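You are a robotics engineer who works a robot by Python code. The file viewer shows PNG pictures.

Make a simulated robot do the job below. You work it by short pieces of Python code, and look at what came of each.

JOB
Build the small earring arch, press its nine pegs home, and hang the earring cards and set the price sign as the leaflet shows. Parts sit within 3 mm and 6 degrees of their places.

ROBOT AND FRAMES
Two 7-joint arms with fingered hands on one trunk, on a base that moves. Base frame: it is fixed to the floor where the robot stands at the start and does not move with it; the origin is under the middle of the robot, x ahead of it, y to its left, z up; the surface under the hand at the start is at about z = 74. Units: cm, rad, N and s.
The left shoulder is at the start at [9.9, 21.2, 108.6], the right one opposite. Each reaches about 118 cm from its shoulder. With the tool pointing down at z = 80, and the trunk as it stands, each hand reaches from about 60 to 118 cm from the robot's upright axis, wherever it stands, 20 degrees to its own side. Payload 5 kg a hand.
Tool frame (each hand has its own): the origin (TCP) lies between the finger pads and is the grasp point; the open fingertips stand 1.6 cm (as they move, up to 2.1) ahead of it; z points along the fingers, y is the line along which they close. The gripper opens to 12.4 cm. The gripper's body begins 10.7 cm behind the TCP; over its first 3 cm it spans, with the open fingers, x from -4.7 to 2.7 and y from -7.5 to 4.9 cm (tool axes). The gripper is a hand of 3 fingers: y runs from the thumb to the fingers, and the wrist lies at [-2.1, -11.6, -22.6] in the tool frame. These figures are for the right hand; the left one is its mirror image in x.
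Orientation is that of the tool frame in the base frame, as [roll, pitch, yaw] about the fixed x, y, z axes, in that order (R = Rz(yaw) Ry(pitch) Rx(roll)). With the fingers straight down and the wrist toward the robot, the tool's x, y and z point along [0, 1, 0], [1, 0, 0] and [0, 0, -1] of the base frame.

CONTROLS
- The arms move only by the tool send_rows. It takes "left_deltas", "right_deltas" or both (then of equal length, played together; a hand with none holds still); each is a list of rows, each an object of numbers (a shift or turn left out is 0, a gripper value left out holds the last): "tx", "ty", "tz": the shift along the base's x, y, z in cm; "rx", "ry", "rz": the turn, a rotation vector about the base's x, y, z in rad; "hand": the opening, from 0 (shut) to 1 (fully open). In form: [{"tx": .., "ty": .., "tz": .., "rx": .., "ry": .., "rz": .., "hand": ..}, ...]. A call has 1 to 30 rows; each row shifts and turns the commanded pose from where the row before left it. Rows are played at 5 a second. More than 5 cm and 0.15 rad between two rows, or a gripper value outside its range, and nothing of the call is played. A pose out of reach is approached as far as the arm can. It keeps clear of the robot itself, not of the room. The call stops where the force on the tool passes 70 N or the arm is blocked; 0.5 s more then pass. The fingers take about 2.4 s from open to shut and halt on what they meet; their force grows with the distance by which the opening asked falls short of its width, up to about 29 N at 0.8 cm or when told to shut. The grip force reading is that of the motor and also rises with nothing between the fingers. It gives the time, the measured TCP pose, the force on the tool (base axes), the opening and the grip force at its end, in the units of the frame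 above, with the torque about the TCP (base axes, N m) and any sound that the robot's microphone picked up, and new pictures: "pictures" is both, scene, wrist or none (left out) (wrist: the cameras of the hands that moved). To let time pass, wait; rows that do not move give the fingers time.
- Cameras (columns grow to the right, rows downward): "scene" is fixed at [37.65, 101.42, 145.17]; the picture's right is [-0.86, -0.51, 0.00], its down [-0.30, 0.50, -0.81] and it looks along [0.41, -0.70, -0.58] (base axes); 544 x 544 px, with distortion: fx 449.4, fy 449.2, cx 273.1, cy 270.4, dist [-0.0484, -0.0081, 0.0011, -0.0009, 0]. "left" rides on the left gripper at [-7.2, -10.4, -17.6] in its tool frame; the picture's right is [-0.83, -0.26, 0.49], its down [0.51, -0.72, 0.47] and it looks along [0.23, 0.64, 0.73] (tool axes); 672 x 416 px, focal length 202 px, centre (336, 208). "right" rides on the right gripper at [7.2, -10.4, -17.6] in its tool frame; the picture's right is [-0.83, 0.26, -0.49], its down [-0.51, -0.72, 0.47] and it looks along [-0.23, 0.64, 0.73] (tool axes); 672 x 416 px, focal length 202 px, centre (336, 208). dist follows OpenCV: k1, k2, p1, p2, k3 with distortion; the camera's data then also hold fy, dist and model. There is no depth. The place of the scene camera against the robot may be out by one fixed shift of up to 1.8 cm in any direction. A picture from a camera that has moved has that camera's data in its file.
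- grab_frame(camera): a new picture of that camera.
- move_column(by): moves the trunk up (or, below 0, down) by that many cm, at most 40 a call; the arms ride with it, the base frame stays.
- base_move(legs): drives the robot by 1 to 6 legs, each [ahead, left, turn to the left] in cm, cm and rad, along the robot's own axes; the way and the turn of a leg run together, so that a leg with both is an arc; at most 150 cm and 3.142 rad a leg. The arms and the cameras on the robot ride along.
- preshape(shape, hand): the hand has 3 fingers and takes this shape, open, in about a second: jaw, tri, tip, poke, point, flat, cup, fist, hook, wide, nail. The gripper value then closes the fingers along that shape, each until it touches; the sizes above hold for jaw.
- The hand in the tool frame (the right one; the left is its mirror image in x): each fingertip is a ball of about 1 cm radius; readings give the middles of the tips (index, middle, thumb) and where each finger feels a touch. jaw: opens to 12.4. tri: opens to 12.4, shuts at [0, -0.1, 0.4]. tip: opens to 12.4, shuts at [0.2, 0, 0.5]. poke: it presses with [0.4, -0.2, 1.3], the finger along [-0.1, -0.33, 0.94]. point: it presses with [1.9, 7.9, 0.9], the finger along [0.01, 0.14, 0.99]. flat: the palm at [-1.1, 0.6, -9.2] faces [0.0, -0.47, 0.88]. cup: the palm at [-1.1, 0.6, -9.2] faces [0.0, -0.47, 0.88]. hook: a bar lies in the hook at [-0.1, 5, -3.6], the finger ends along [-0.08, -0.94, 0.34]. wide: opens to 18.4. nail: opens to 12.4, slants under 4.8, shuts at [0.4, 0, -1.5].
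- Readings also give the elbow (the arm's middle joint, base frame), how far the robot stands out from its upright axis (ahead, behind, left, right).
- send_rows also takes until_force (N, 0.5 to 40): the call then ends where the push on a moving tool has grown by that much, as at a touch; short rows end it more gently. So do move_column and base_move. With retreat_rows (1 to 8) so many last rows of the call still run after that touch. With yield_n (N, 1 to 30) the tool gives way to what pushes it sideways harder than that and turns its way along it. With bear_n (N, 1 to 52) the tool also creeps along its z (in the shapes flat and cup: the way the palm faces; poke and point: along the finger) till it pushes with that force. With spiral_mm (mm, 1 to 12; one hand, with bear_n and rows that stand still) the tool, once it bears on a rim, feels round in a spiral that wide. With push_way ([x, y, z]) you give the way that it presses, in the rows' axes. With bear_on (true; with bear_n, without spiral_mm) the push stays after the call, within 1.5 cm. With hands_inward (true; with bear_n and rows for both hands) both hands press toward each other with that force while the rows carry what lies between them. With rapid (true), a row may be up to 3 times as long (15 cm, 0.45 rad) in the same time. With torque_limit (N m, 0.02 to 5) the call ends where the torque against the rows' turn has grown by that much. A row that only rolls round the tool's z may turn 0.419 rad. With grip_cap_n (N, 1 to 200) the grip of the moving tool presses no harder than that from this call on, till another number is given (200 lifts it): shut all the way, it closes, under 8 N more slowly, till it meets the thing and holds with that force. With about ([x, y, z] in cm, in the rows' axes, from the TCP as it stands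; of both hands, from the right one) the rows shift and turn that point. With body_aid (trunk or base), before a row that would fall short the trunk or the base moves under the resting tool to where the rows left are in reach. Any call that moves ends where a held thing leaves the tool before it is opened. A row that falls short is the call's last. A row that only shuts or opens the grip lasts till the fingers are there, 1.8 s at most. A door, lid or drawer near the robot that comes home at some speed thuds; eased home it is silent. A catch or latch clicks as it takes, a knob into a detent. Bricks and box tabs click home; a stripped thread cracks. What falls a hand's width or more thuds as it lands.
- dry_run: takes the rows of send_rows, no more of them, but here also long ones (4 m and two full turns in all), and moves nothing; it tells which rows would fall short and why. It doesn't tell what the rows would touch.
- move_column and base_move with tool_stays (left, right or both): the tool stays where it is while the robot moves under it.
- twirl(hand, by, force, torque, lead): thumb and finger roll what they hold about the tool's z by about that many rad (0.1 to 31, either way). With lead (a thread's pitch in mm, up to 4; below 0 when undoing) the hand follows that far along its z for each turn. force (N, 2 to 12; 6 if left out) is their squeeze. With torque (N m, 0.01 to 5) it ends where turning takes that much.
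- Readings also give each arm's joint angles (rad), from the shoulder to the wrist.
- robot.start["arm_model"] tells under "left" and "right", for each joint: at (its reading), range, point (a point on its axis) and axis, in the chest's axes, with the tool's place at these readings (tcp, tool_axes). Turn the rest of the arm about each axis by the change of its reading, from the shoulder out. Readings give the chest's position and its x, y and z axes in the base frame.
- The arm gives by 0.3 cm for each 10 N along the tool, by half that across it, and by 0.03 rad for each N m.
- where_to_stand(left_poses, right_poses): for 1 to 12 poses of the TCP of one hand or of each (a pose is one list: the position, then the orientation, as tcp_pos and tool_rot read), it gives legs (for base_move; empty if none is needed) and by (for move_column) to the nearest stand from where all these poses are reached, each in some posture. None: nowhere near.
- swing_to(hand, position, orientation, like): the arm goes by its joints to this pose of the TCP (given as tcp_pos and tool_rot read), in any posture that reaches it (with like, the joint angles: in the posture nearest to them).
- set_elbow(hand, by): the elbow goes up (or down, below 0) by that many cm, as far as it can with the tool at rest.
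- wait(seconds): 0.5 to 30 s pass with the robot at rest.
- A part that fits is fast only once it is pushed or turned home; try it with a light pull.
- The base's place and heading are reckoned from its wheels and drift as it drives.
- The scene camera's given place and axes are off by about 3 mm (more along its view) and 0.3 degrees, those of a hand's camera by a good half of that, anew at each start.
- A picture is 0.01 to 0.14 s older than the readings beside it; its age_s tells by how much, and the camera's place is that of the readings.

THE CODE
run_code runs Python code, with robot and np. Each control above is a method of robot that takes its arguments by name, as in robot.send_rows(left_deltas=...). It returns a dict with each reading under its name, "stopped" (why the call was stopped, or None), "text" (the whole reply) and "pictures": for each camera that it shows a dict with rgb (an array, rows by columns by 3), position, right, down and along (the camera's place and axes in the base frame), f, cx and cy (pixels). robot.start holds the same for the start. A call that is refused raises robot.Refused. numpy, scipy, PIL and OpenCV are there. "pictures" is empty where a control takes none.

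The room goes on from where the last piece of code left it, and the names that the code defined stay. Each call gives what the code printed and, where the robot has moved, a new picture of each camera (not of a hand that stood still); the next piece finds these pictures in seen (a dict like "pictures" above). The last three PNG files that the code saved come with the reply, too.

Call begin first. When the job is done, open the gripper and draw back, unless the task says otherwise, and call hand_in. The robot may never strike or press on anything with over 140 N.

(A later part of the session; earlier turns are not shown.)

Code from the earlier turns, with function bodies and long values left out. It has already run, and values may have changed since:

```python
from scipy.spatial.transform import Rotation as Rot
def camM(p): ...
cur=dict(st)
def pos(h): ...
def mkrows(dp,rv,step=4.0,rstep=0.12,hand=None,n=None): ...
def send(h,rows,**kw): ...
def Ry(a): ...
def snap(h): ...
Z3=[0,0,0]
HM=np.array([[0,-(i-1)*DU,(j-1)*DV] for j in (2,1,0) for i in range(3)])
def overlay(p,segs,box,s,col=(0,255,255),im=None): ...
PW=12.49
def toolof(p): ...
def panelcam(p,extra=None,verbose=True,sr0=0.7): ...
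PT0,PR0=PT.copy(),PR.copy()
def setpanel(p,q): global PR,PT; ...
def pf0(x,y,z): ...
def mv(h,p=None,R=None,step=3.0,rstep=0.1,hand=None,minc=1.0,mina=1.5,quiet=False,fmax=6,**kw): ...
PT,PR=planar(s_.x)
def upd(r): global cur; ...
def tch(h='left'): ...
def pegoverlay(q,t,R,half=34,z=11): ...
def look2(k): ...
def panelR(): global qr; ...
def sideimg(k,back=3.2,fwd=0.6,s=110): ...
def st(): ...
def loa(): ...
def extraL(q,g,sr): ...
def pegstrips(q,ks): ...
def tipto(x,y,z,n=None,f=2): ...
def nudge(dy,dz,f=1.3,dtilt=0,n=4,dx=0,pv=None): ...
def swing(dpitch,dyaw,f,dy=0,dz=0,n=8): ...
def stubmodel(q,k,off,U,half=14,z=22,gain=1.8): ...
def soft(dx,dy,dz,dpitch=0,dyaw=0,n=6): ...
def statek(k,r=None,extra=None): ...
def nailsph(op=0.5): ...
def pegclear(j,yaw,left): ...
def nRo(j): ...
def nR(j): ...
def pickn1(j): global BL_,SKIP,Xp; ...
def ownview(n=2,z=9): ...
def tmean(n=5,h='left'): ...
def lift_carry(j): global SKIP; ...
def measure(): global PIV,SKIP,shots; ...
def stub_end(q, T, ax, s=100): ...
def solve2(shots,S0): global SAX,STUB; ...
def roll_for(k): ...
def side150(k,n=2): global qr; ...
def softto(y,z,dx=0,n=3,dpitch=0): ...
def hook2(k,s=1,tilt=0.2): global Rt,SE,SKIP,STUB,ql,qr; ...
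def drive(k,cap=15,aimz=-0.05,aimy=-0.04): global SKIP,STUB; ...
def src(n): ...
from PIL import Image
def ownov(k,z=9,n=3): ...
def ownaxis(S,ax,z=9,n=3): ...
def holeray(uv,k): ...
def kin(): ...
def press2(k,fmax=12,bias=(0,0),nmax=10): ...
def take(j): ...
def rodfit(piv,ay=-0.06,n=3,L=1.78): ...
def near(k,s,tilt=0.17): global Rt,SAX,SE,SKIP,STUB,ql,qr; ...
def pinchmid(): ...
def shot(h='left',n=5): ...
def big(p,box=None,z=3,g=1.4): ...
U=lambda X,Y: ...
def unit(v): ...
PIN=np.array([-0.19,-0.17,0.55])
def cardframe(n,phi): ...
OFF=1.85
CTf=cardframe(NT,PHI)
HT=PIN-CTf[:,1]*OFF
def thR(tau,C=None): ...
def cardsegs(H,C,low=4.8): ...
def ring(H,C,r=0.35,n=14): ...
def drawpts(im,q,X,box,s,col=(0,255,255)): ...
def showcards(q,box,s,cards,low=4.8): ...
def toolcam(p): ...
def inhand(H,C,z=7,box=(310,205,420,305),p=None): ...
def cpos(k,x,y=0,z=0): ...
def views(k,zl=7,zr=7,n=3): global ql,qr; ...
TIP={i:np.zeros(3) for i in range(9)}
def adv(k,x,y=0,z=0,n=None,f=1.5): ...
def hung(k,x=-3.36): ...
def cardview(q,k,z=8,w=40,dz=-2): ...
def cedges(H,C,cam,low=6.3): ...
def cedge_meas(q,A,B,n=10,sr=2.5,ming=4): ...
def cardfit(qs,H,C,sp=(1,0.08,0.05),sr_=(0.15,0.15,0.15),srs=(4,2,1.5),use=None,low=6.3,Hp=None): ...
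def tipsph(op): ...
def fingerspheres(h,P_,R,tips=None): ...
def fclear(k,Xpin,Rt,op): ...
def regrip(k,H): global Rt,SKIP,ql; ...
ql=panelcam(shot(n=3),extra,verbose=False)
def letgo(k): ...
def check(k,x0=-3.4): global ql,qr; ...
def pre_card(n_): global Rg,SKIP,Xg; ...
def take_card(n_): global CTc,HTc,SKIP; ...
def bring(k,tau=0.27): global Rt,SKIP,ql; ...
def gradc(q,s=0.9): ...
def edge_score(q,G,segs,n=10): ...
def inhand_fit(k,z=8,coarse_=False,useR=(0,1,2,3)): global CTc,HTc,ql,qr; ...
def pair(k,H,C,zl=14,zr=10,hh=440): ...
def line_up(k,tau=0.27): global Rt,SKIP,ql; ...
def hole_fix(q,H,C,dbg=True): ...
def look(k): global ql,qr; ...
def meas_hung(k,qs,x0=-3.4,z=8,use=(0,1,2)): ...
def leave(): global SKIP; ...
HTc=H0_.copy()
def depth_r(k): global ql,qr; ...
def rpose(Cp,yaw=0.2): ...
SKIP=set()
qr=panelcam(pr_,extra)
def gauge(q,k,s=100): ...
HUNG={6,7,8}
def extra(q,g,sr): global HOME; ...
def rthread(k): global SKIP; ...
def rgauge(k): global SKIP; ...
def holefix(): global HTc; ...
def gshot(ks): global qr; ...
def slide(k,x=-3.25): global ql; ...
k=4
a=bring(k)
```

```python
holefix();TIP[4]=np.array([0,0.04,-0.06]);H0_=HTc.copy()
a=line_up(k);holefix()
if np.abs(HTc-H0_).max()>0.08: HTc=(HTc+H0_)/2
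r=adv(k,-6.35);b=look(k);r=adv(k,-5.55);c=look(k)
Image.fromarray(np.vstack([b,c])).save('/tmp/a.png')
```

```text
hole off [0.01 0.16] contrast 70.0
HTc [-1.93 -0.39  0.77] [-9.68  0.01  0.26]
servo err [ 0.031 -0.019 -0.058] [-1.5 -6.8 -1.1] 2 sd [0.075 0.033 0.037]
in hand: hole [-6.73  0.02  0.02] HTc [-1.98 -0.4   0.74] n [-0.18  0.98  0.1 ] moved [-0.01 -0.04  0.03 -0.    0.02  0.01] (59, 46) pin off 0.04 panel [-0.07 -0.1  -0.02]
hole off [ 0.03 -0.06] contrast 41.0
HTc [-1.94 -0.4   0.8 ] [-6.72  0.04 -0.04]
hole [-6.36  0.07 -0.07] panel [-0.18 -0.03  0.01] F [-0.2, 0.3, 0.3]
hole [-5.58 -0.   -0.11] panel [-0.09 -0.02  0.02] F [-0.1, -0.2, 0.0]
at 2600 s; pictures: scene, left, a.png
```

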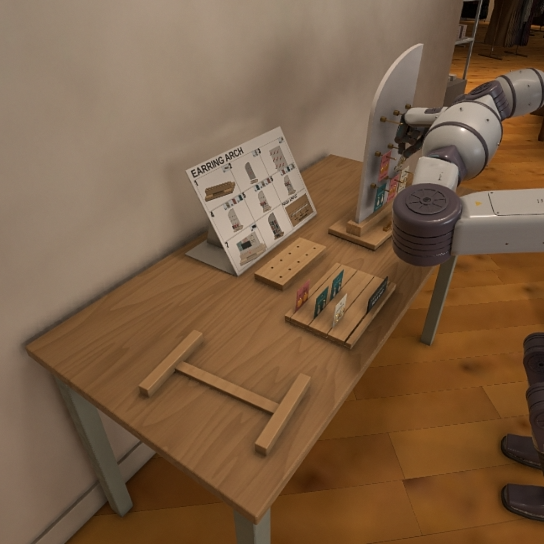

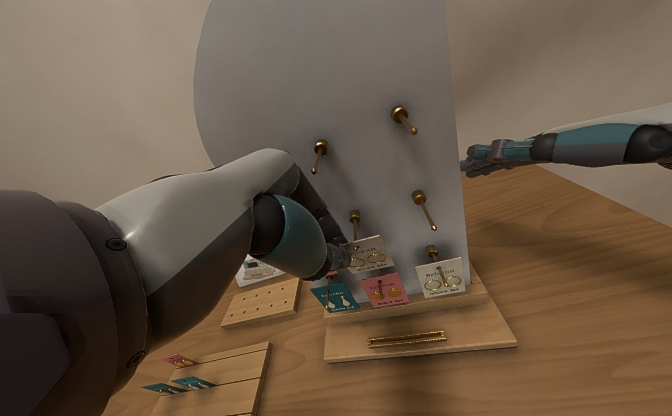

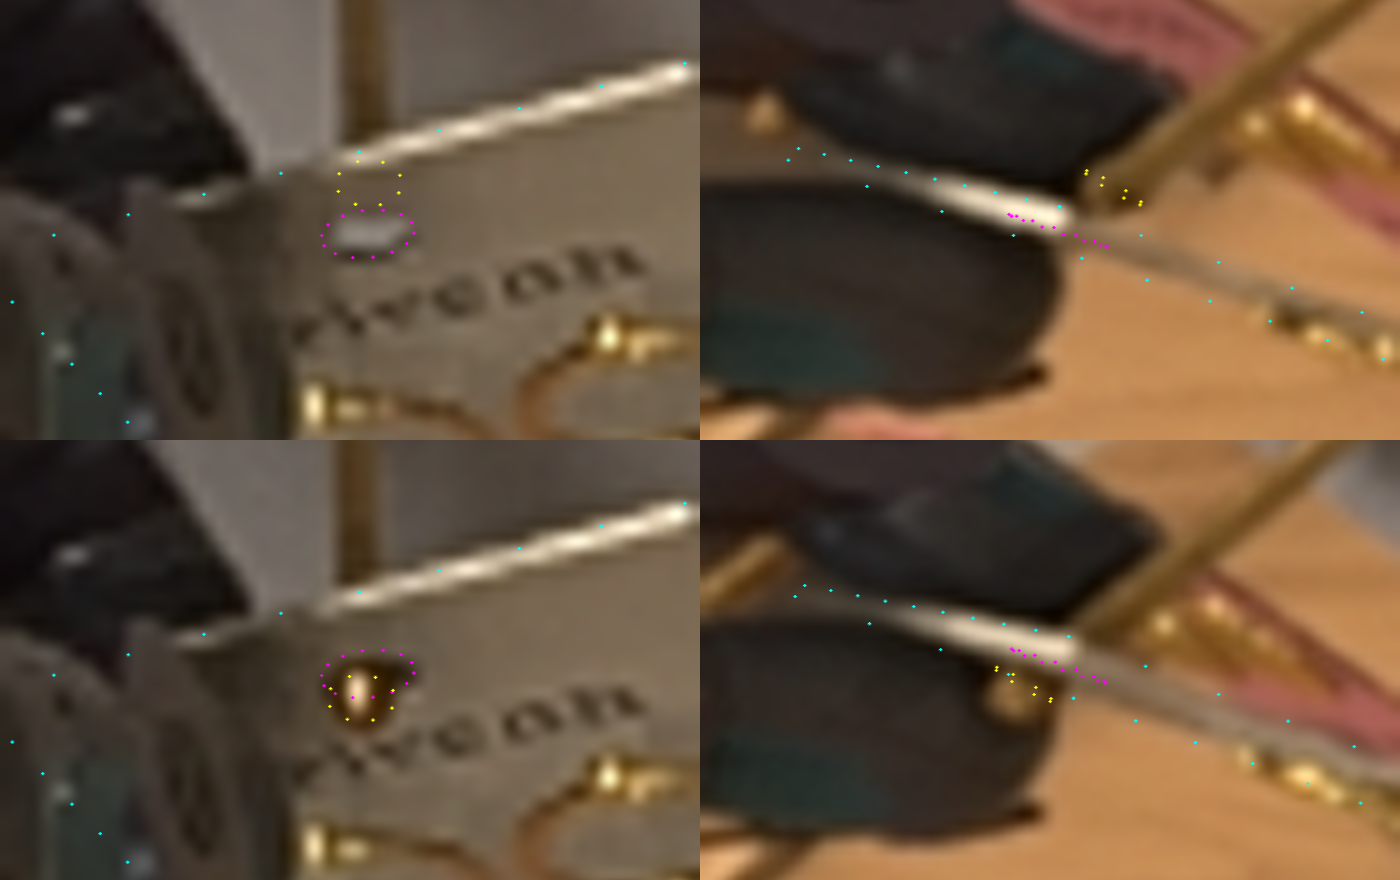

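```python
Image.fromarray(slide(k,-3.4)).save('/tmp/a.png');tmean(2)
```

```text
left says [-3.39 -0.06 -0.12] [2, 5, 'R16']
2607 [[-0.22, 0.13, 0.55], [-0.15, 0.01, 0.5]] 2 0.03 6.1 [-0.35, 0.77, 0.59] [0.01, -0.84, 0.35]
at 2607 s; pictures: scene, right, left, a.png
```

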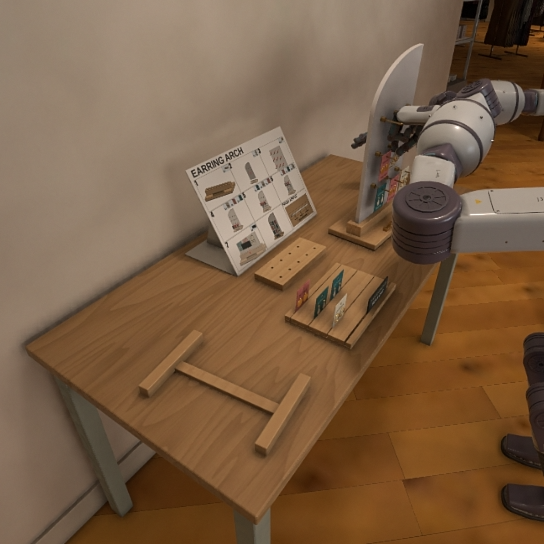

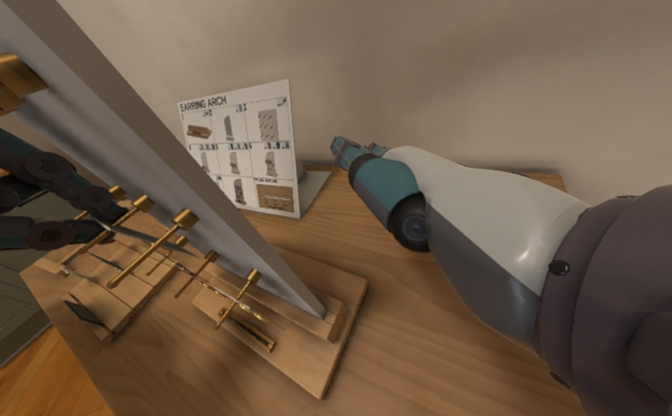

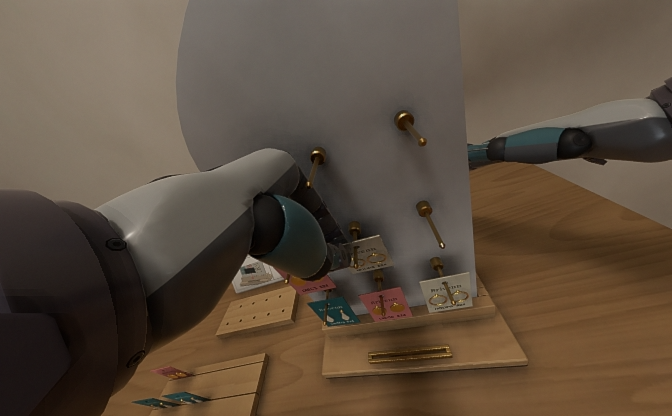

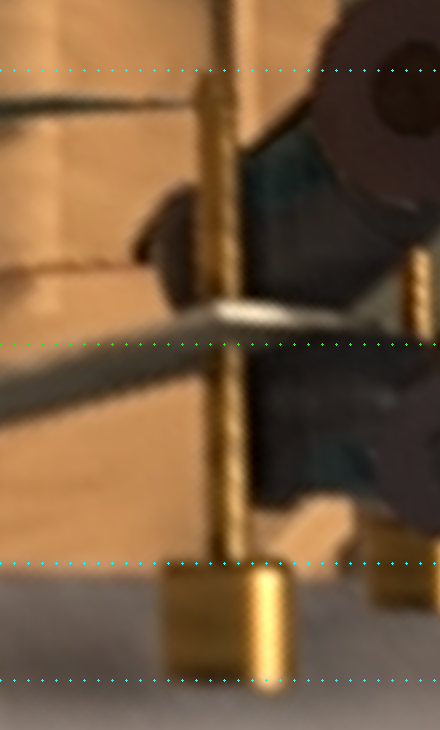

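```python
letgo(k);HUNG.add(k);Image.fromarray(gshot([3,4])).save('/tmp/b.png')
k=5;rthread(k)
leave();q=pre_card('G1');take_card('G1');a=bring(k);Image.fromarray(a).save('/tmp/a.png');print(cur['left_elbow'],cur['left_fingertips']);Image.fromarray(inhand_fit(k,coarse_=True)).save('/tmp/c.png')
```

```text
servo err [0.027 0.028 0.008] [-0.073  0.836 -2.084] 1
servo err [0.086 0.025 0.045] [-0.11   1.394 -1.843] 2
HTc [-2.004 -0.503  0.568] [[-0.22, 0.03, 0.55], None, [-0.17, -0.05, 0.47]] [-0.2, -0.3, 0.5]
hole [-9.87  0.03  0.11] [2, 5, 'R22'] [2, 5, 'L16', 'R5']
[52.71, 17.74, 109.22] [[-0.48, 0.72, 0.6], [1.3, -0.22, -7.07], [0.01, -1.06, 0.28]]
coarse [0.04 0.06 0.01]
in hand: hole [-9.85  0.04 -0.02] HTc [-2.   -0.54  0.72] n [-0.17  0.98  0.12] moved [-0.03 -0.02 -0.1   0.01  0.    0.01] (66, 61) pin off 0.08 panel [-0.08  0.02  0.02]
at 2646 s; pictures: scene, right, left, b.png, a.png, c.png
```

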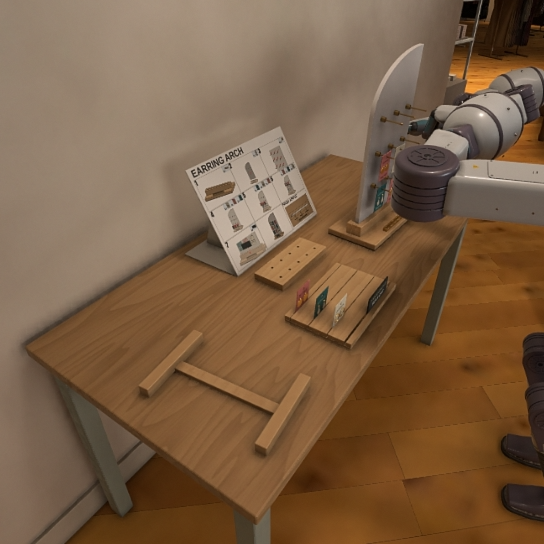

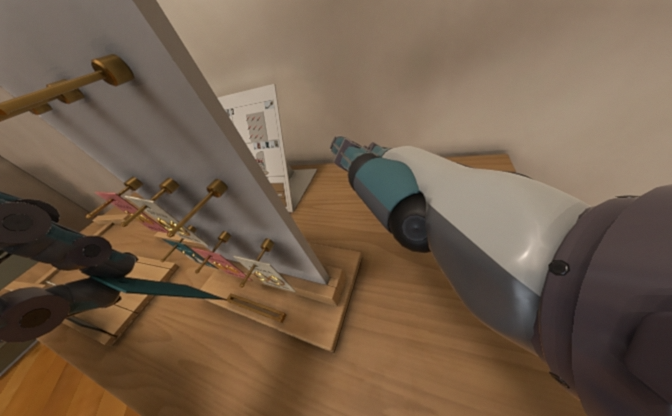

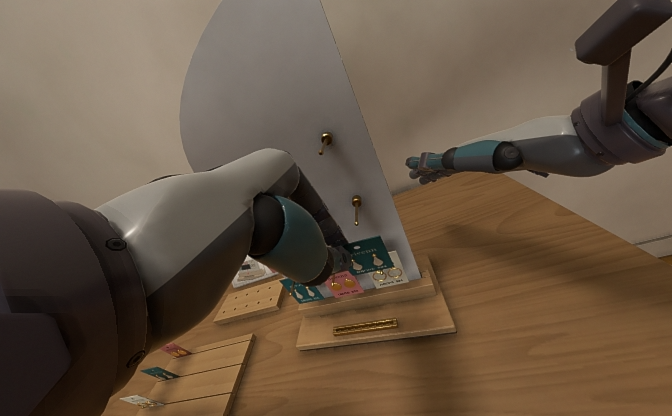

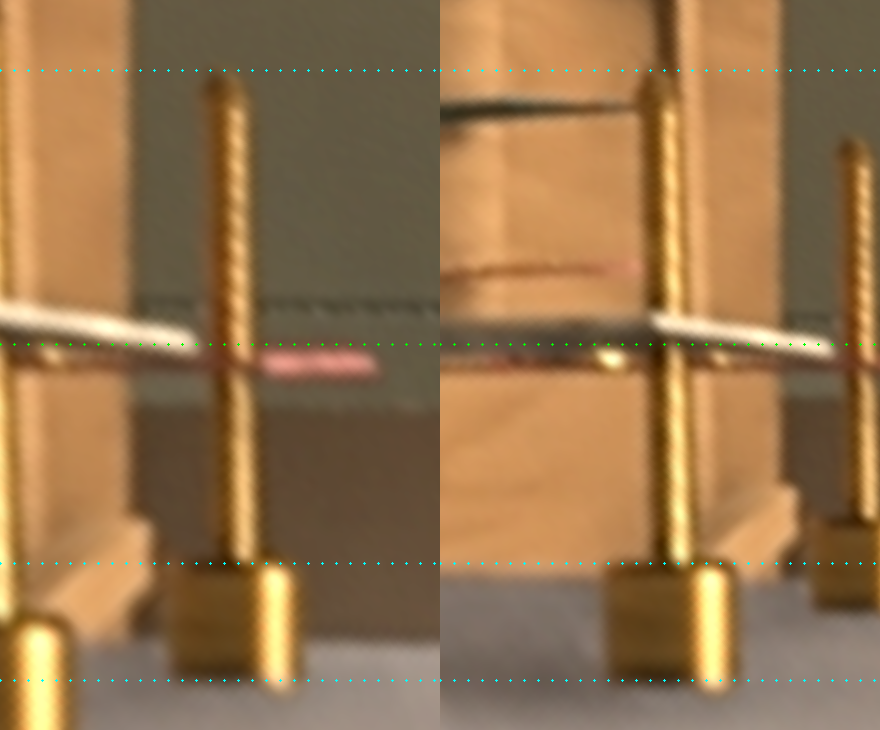

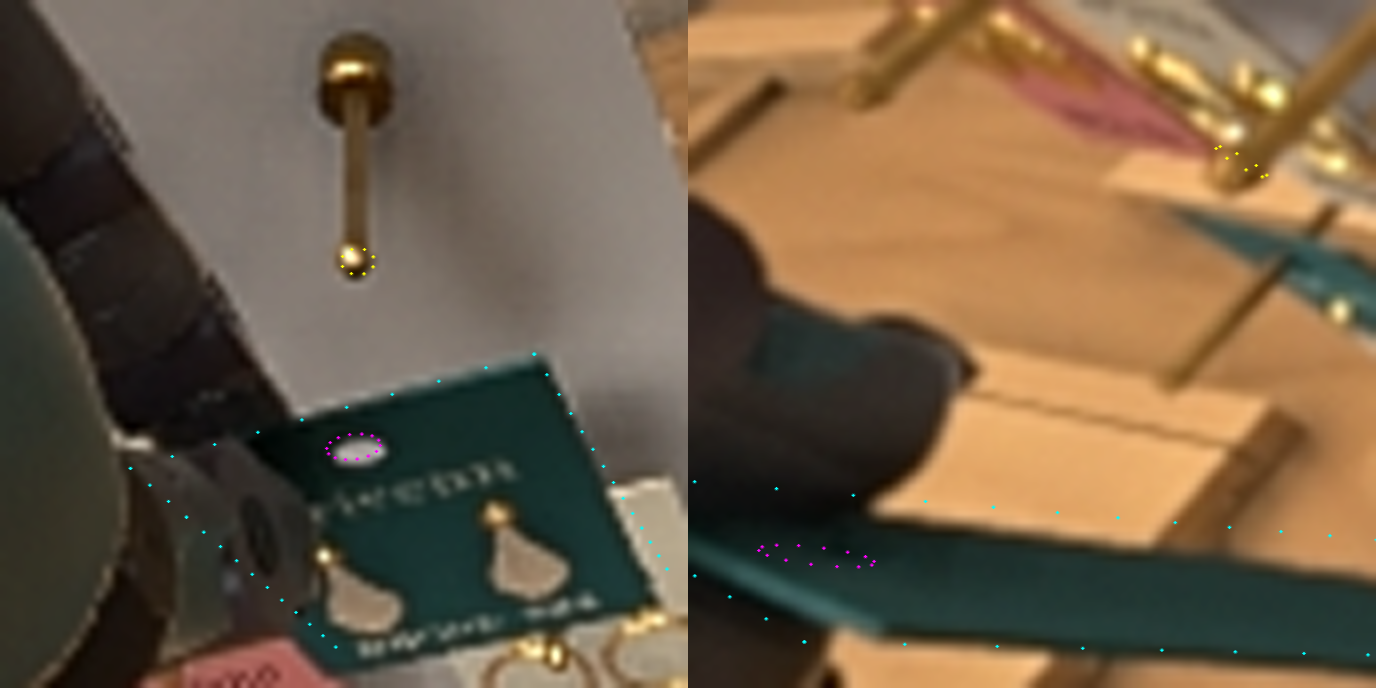

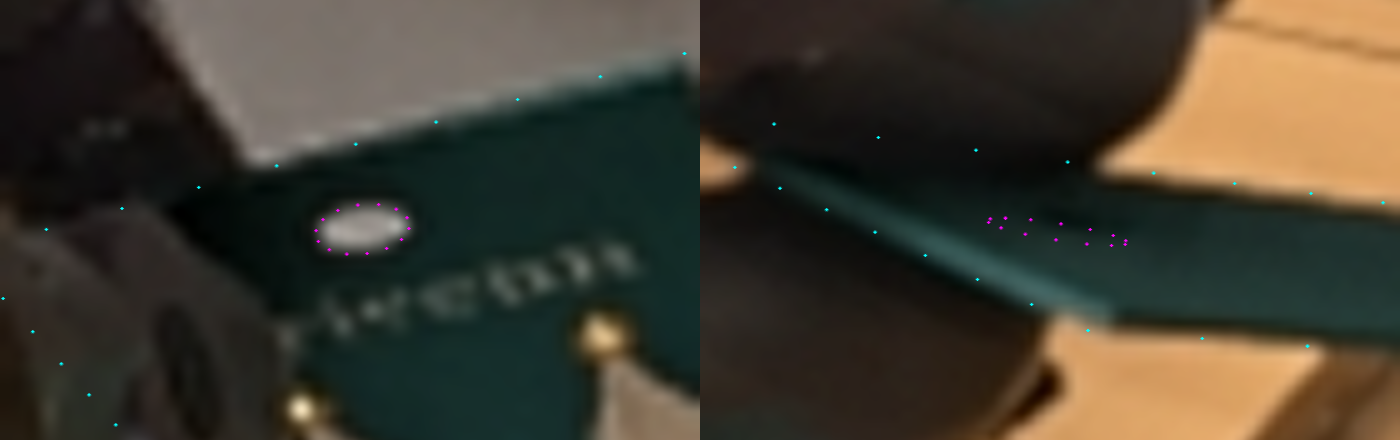

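```python
def thread(k):
    global HTc
    holefix();H0_=HTc.copy();a=line_up(k);holefix()
    if np.abs(HTc-H0_).max()>0.08: HTc=(HTc+H0_)/2
    r=adv(k,-6.35);b=look(k);r=adv(k,-5.55);c=look(k);return np.vstack([b,c])
TIP[5]=np.array([0,0.04,0.0]);Image.fromarray(thread(k)).save('/tmp/a.png')
```

```text
hole off [-0.01  0.01] contrast 109.0
HTc [-2.01 -0.54  0.71] [-9.86  0.03 -0.02]
servo err [-0.037 -0.017  0.042] [ 2.8  0.3 -2.4] 2 sd [0.081 0.033 0.032]
in hand: hole [-6.7   0.07 -0.04] HTc [-2.01 -0.59  0.68] n [-0.17  0.98  0.13] moved [-0.06 -0.    0.01 -0.    0.01 -0.  ] (54, 44) pin off 0.1 panel [-0.19  0.07 -0.03]
hole off [-0.02  0.05] contrast 102.0
HTc [-2.04 -0.59  0.64] [-6.71  0.05  0.01]
hole [-6.4  0.   0. ] panel [-0.25  0.03  0.03] F [-0.1, -1.5, -0.1]
hole [-5.49  0.08 -0.04] panel [-0.26 -0.09  0.09] F [0.4, -0.1, -0.2]
at 2654 s; pictures: scene, left, a.png
```

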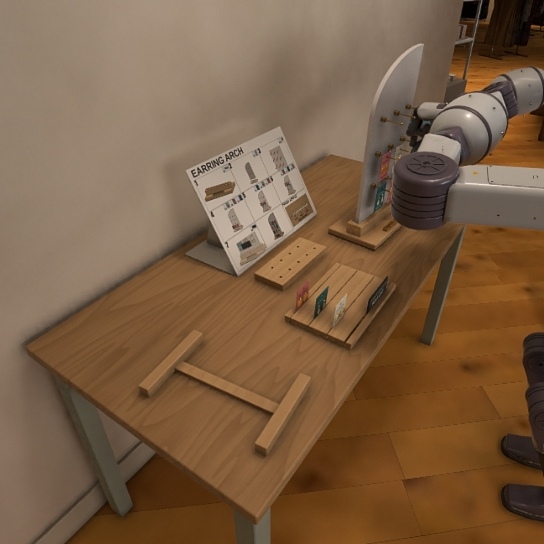

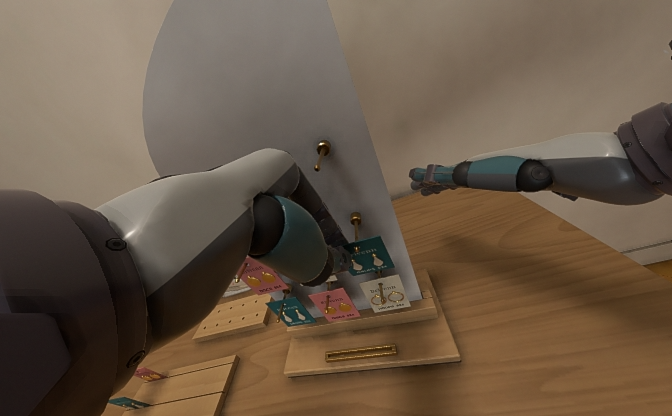

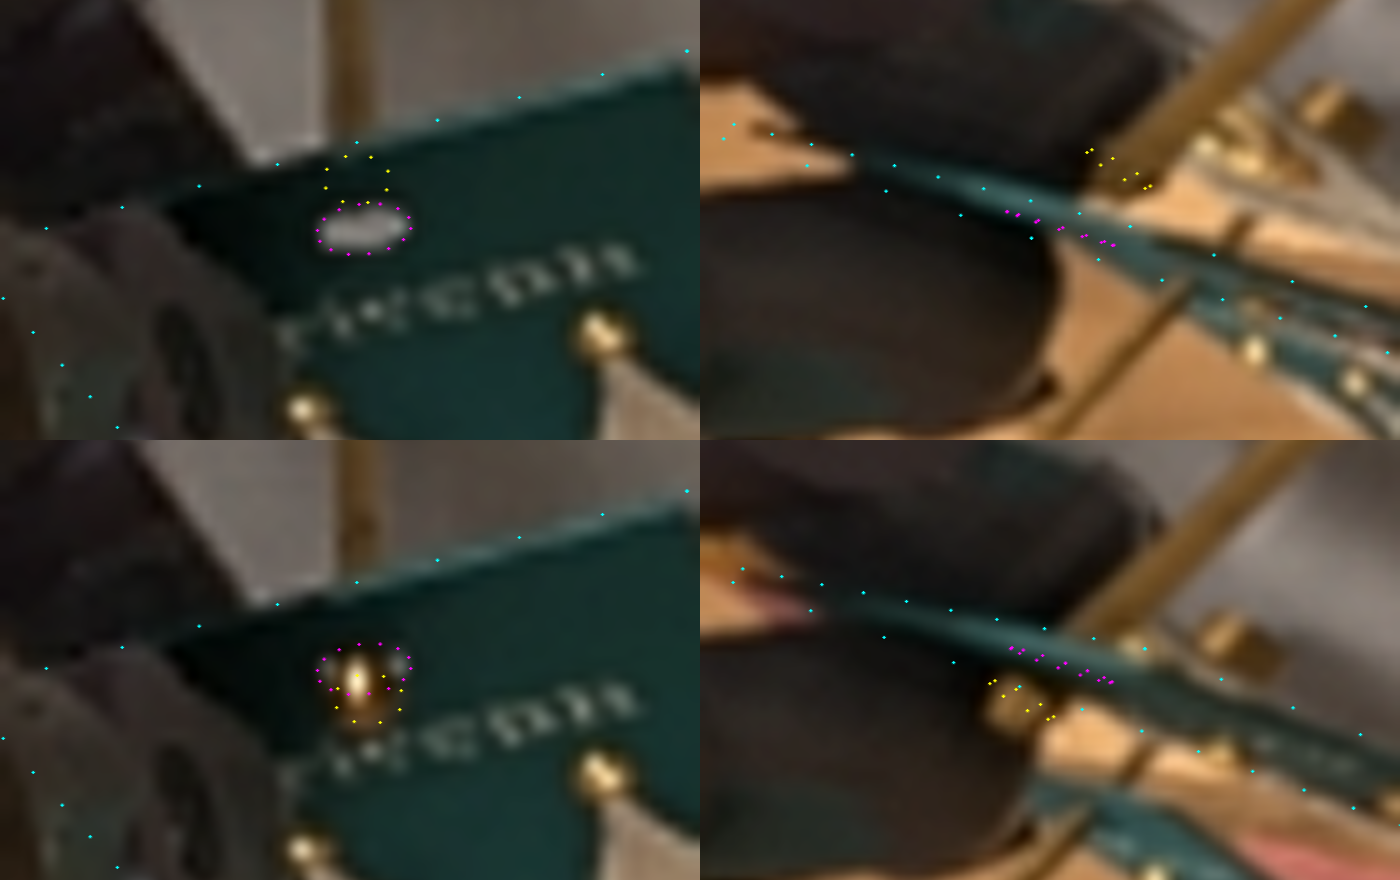

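```python
Image.fromarray(slide(k,-3.3)).save('/tmp/a.png');tmean(2)
```

```text
left says [-3.15  0.04 -0.17] [2, 'L13', 'R16']
2661 [[-0.23, -0.09, 0.4], [-0.18, -0.19, 0.42]] 2 0.02 5.7 [-0.43, 0.67, 0.5] [0.01, -1.06, 0.28]
at 2661 s; pictures: scene, right, left, a.png
```

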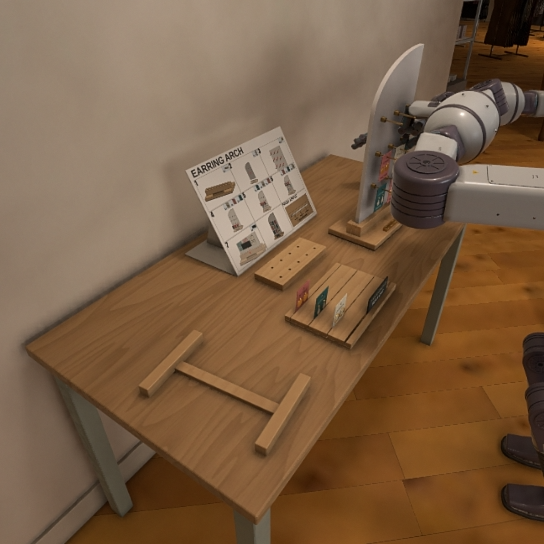

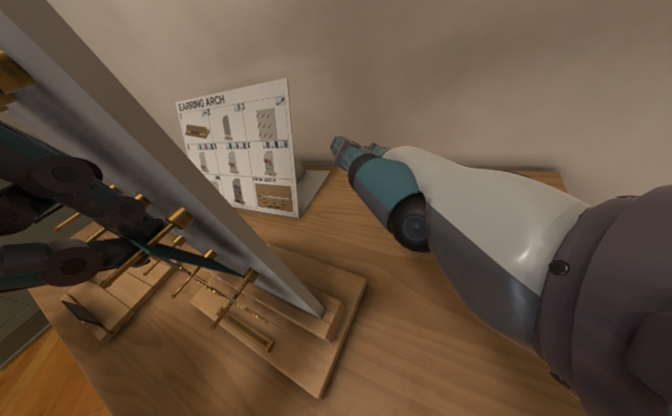

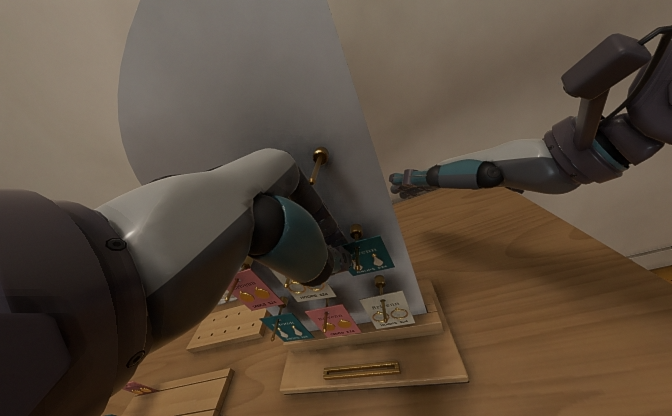

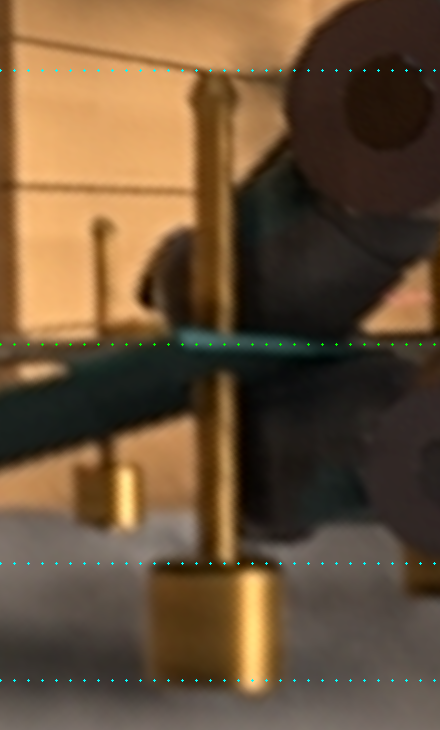

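```python
p0=pos('left');r=send('left',mkrows(PR@np.array([-0.13,0,0.03]),Z3,n=3)+[{},{}]);print((pos('left')-p0)@PR);a=gshot([5])
letgo(k);HUNG.add(k);r=upd(robot.wait(seconds=3));Image.fromarray(np.hstack([a,gshot([3,4,5])])).save('/tmp/b.png')
```

```text
[-0.16  -0.023 -0.118]
at 2675 s; pictures: scene, left, b.png
```

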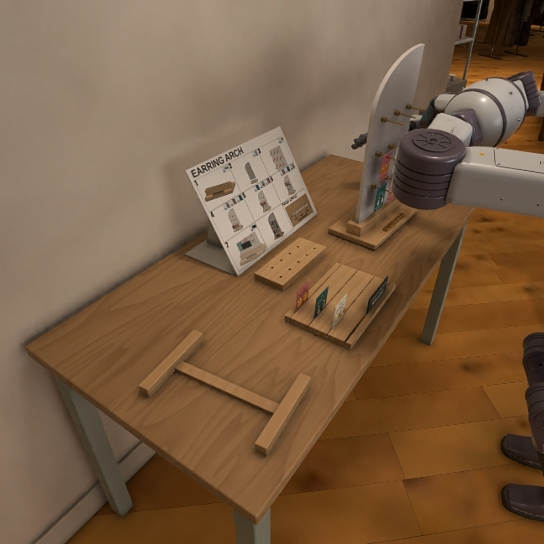

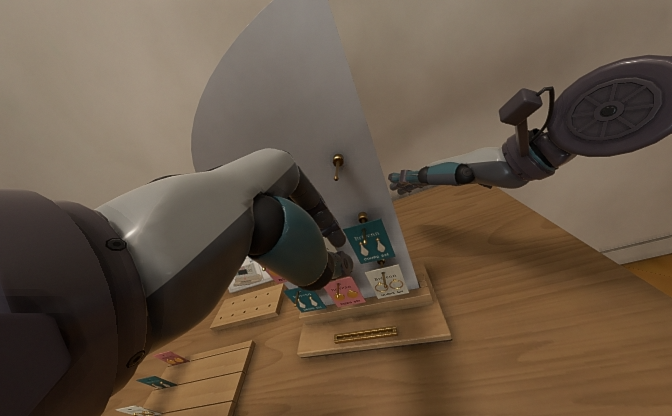

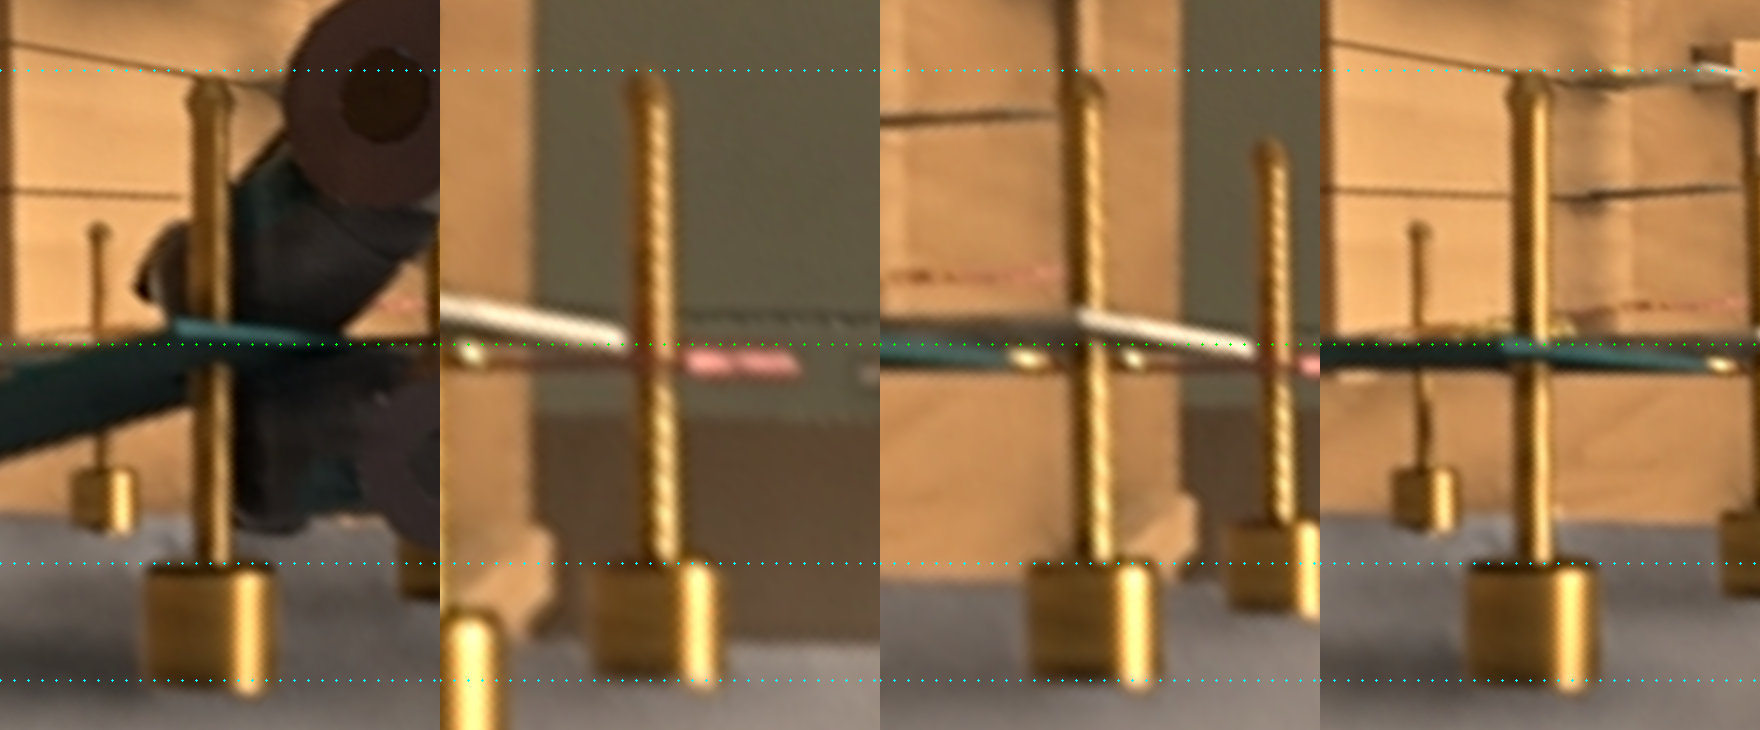

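```python
def side_to(k):
    global SKIP
    SKIP={'peg%d'%i for i in range(9)};Rt=thR(0.3,CTf)
    mv('left',pf0(*(HM[k]+[-10,OFF,3]-Rt@PIN)),PR0@Rt,step=2,quiet=True);p=snap('left');setpanel(p,panelcam(p,extra,verbose=False))
k=3;side_to(k);regrip(k,HM[k]+[-3.17,0.0,-0.16]);HTc,CTc=HT.copy(),CTf.copy();tmean(2);a=gshot([k])
p0=pos('left');r=send('left',mkrows(PR@np.array([-0.17,0,0.04]),Z3,n=3)+[{},{}]);print((pos('left')-p0)@PR);b=gshot([k])
Image.fromarray(np.hstack([a,b])).save('/tmp/a.png')
```

```text
servo err [ 0.164 -0.013  0.023] [-1.   7.7  7.8] 2 sd [0.06  0.019 0.026]
servo err [-0.049  0.076 -0.027] [  2.8  10.2 -21.7] 2 sd [0.065 0.047 0.029]
[[-0.18, 0.07, 0.27], None, [-0.22, -0.16, 0.44]]
2691 [[-0.22, 0.11, 0.34], [-0.18, -0.08, 0.38]] 2 0.3 4.2 [-0.25, 0.91, 0.52] [0.01, -1.03, 0.21]
[-0.129 -0.012  0.014]
at 2693 s; pictures: scene, left, a.png
```

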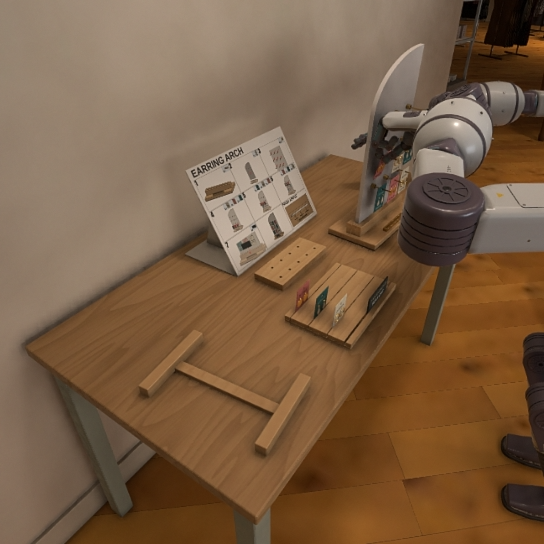

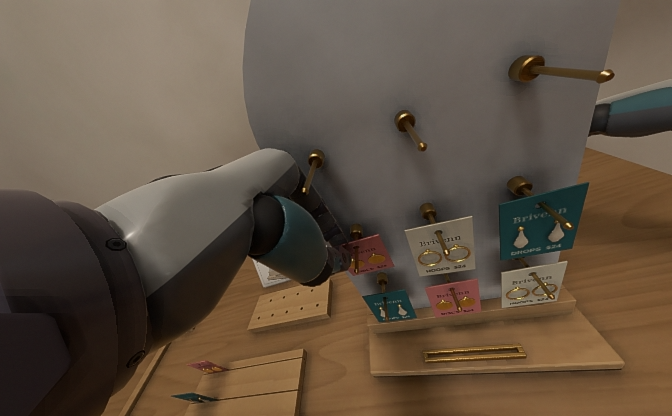

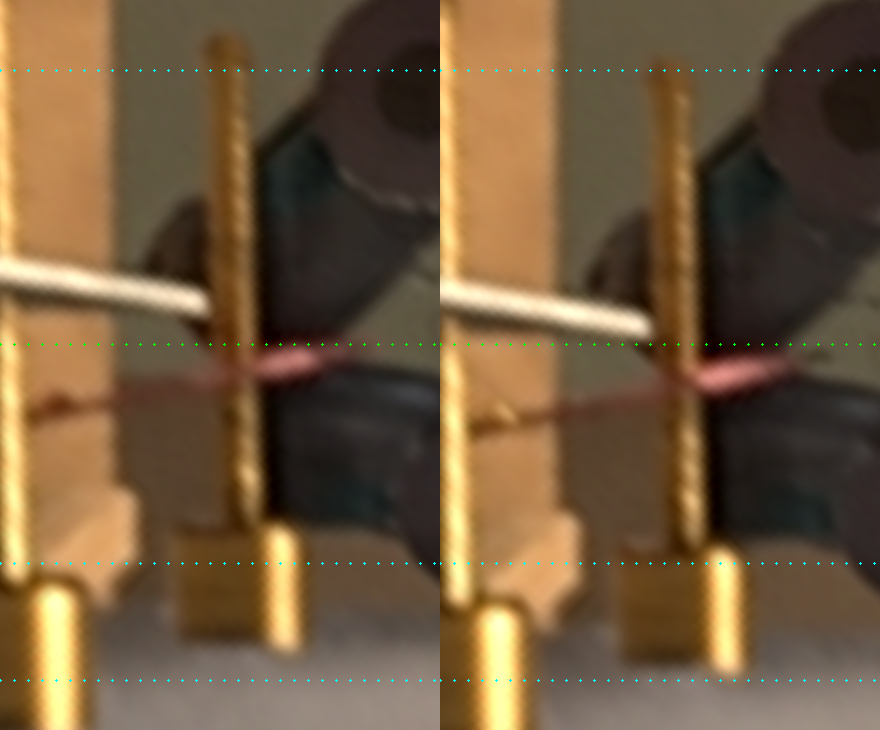

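```python
p0=pos('left');r=send('left',mkrows(PR@np.array([-0.52,0,0.0]),Z3,n=5)+[{},{}],until_force=2);print((pos('left')-p0)@PR,cur['left_wrist_force']);b=gshot([k,4]);print(qr['used']);tmean(2)
Image.fromarray(b).save('/tmp/a.png')
```

```text
[-0.47   0.066 -0.072] [-0.4, -0.1, 0.4]
['L16', 'R6']
2696 [[-0.17, 0.05, 0.32], [-0.24, 0.0, 0.43]] 2 0.32 3.9 [-0.25, 0.91, 0.52] [-0.02, -0.93, 0.36]
at 2696 s; pictures: scene, left, a.png
```

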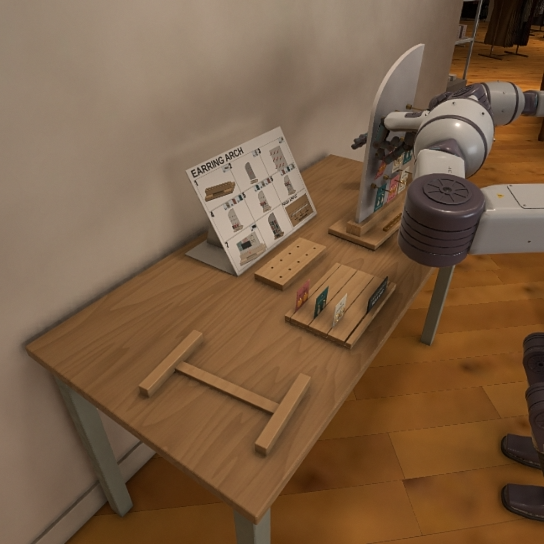

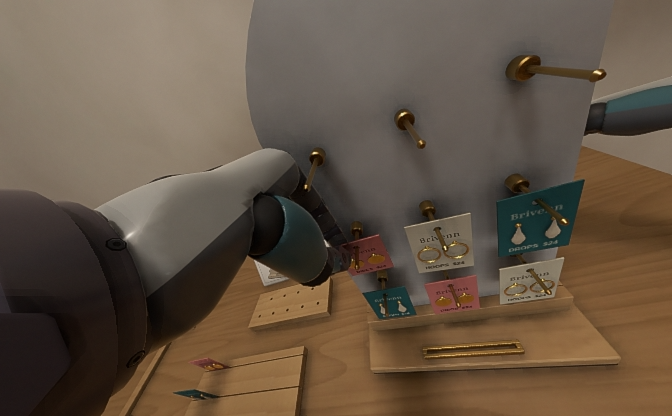

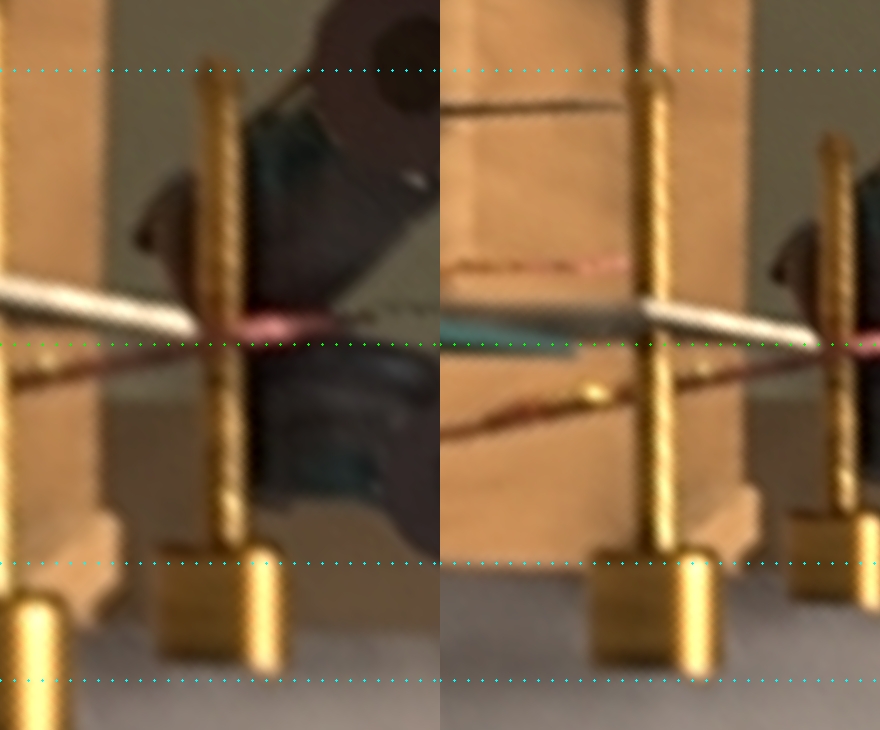

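```python
p0=pos('left');r=send('left',mkrows(PR@np.array([-0.15,0,0.02]),Z3,n=3)+[{},{}]);print((pos('left')-p0)@PR);a=gshot([3])
letgo(k);r=upd(robot.wait(seconds=3));Image.fromarray(np.hstack([a,gshot([3,4,5])])).save('/tmp/b.png');print(qr['used'])
p=shot();ql=panelcam(p,extra);setpanel(p,ql);print((PT-PT0)@PR0,Rot.from_matrix(PR0.T@PR).as_rotvec()*1000,ql['used'])
```

```text
[-0.188 -0.012  0.077]
['L6']
left holes [] res 0.45 [0.212 0.002 0.044] [-2.   6.7  2.3]
[-0.029 -0.096  0.086] [-11.067 -42.274 -12.422] [0, 1, 2, 'L10', 'R15']
at 2710 s; pictures: scene, left, b.png
```

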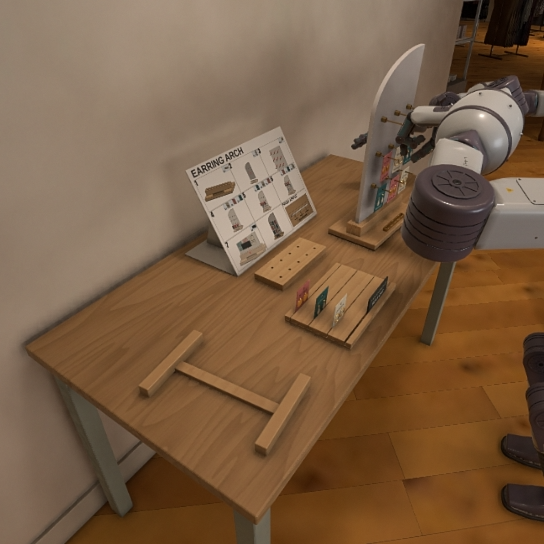

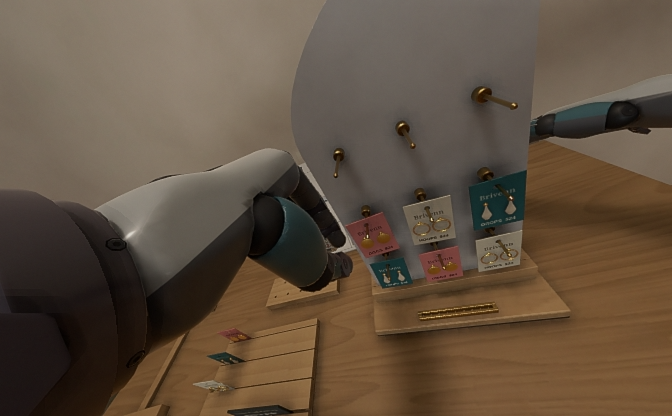

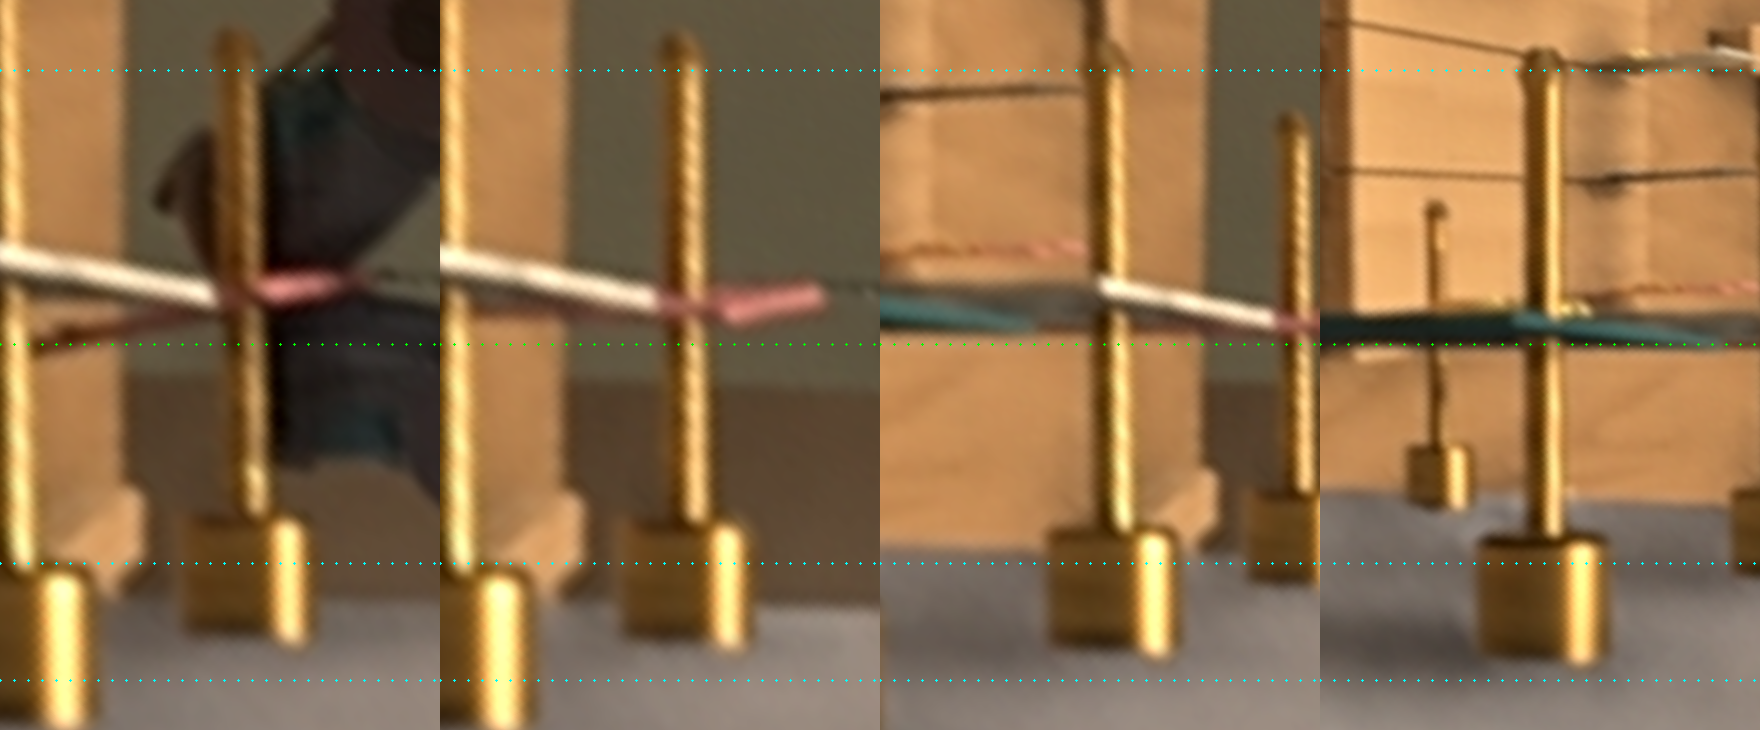

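```python
def setlean(a,dx=0,dy=0):
    global PT,PR
    f=np.array([0.6,0,-21.8]);PR=PR0@Ry(a);PT=PT0+PR0@(f+[dx,dy,0])-PR@f
setlean(-0.022);rthread(0)
def implied(p):
    q=panelcam(p,extra,verbose=False);R_=camM(p).T@camM(q);T_=p['position']-R_@q['position'];loc=(T_+R_@HM[1]-(PT+PR@HM[1]))@PR0
    print(p['h'],'top row off',loc.round(2),'rot',(Rot.from_matrix(PR.T@R_).as_rotvec()*1000).round(0),q['used']);return q
q1=implied(shot('left'));q2=implied(shot('right'))
def panelov(q):
    im=big(q,None,2);segs=[([0,s_*PW,-19.5],[0,s_*PW,10.5 if s_>0 else 25]) for s_ in (1,-1)]+[(HM[j]*1.,HM[j]+[-6.1,0,0]) for j in range(9)]+[([0,PW,-20.15],[0,-PW,-20.15])]
    return overlay(q,segs,(0,0,672,416),2,im=im)
Image.fromarray(panelov(q1)).save('/tmp/a.png');Image.fromarray(panelov(q2)).save('/tmp/b.png')
```

```text
left top row off [ 0.14  0.12 -0.09] rot [-12. -19.  -9.] [0, 1, 2, 'L10', 'R17']
right top row off [0.06 0.24 0.06] rot [ 1. -1.  3.] [0, 1, 2, 'L19', 'R16']
at 2712 s; pictures: scene, right, a.png, b.png
```

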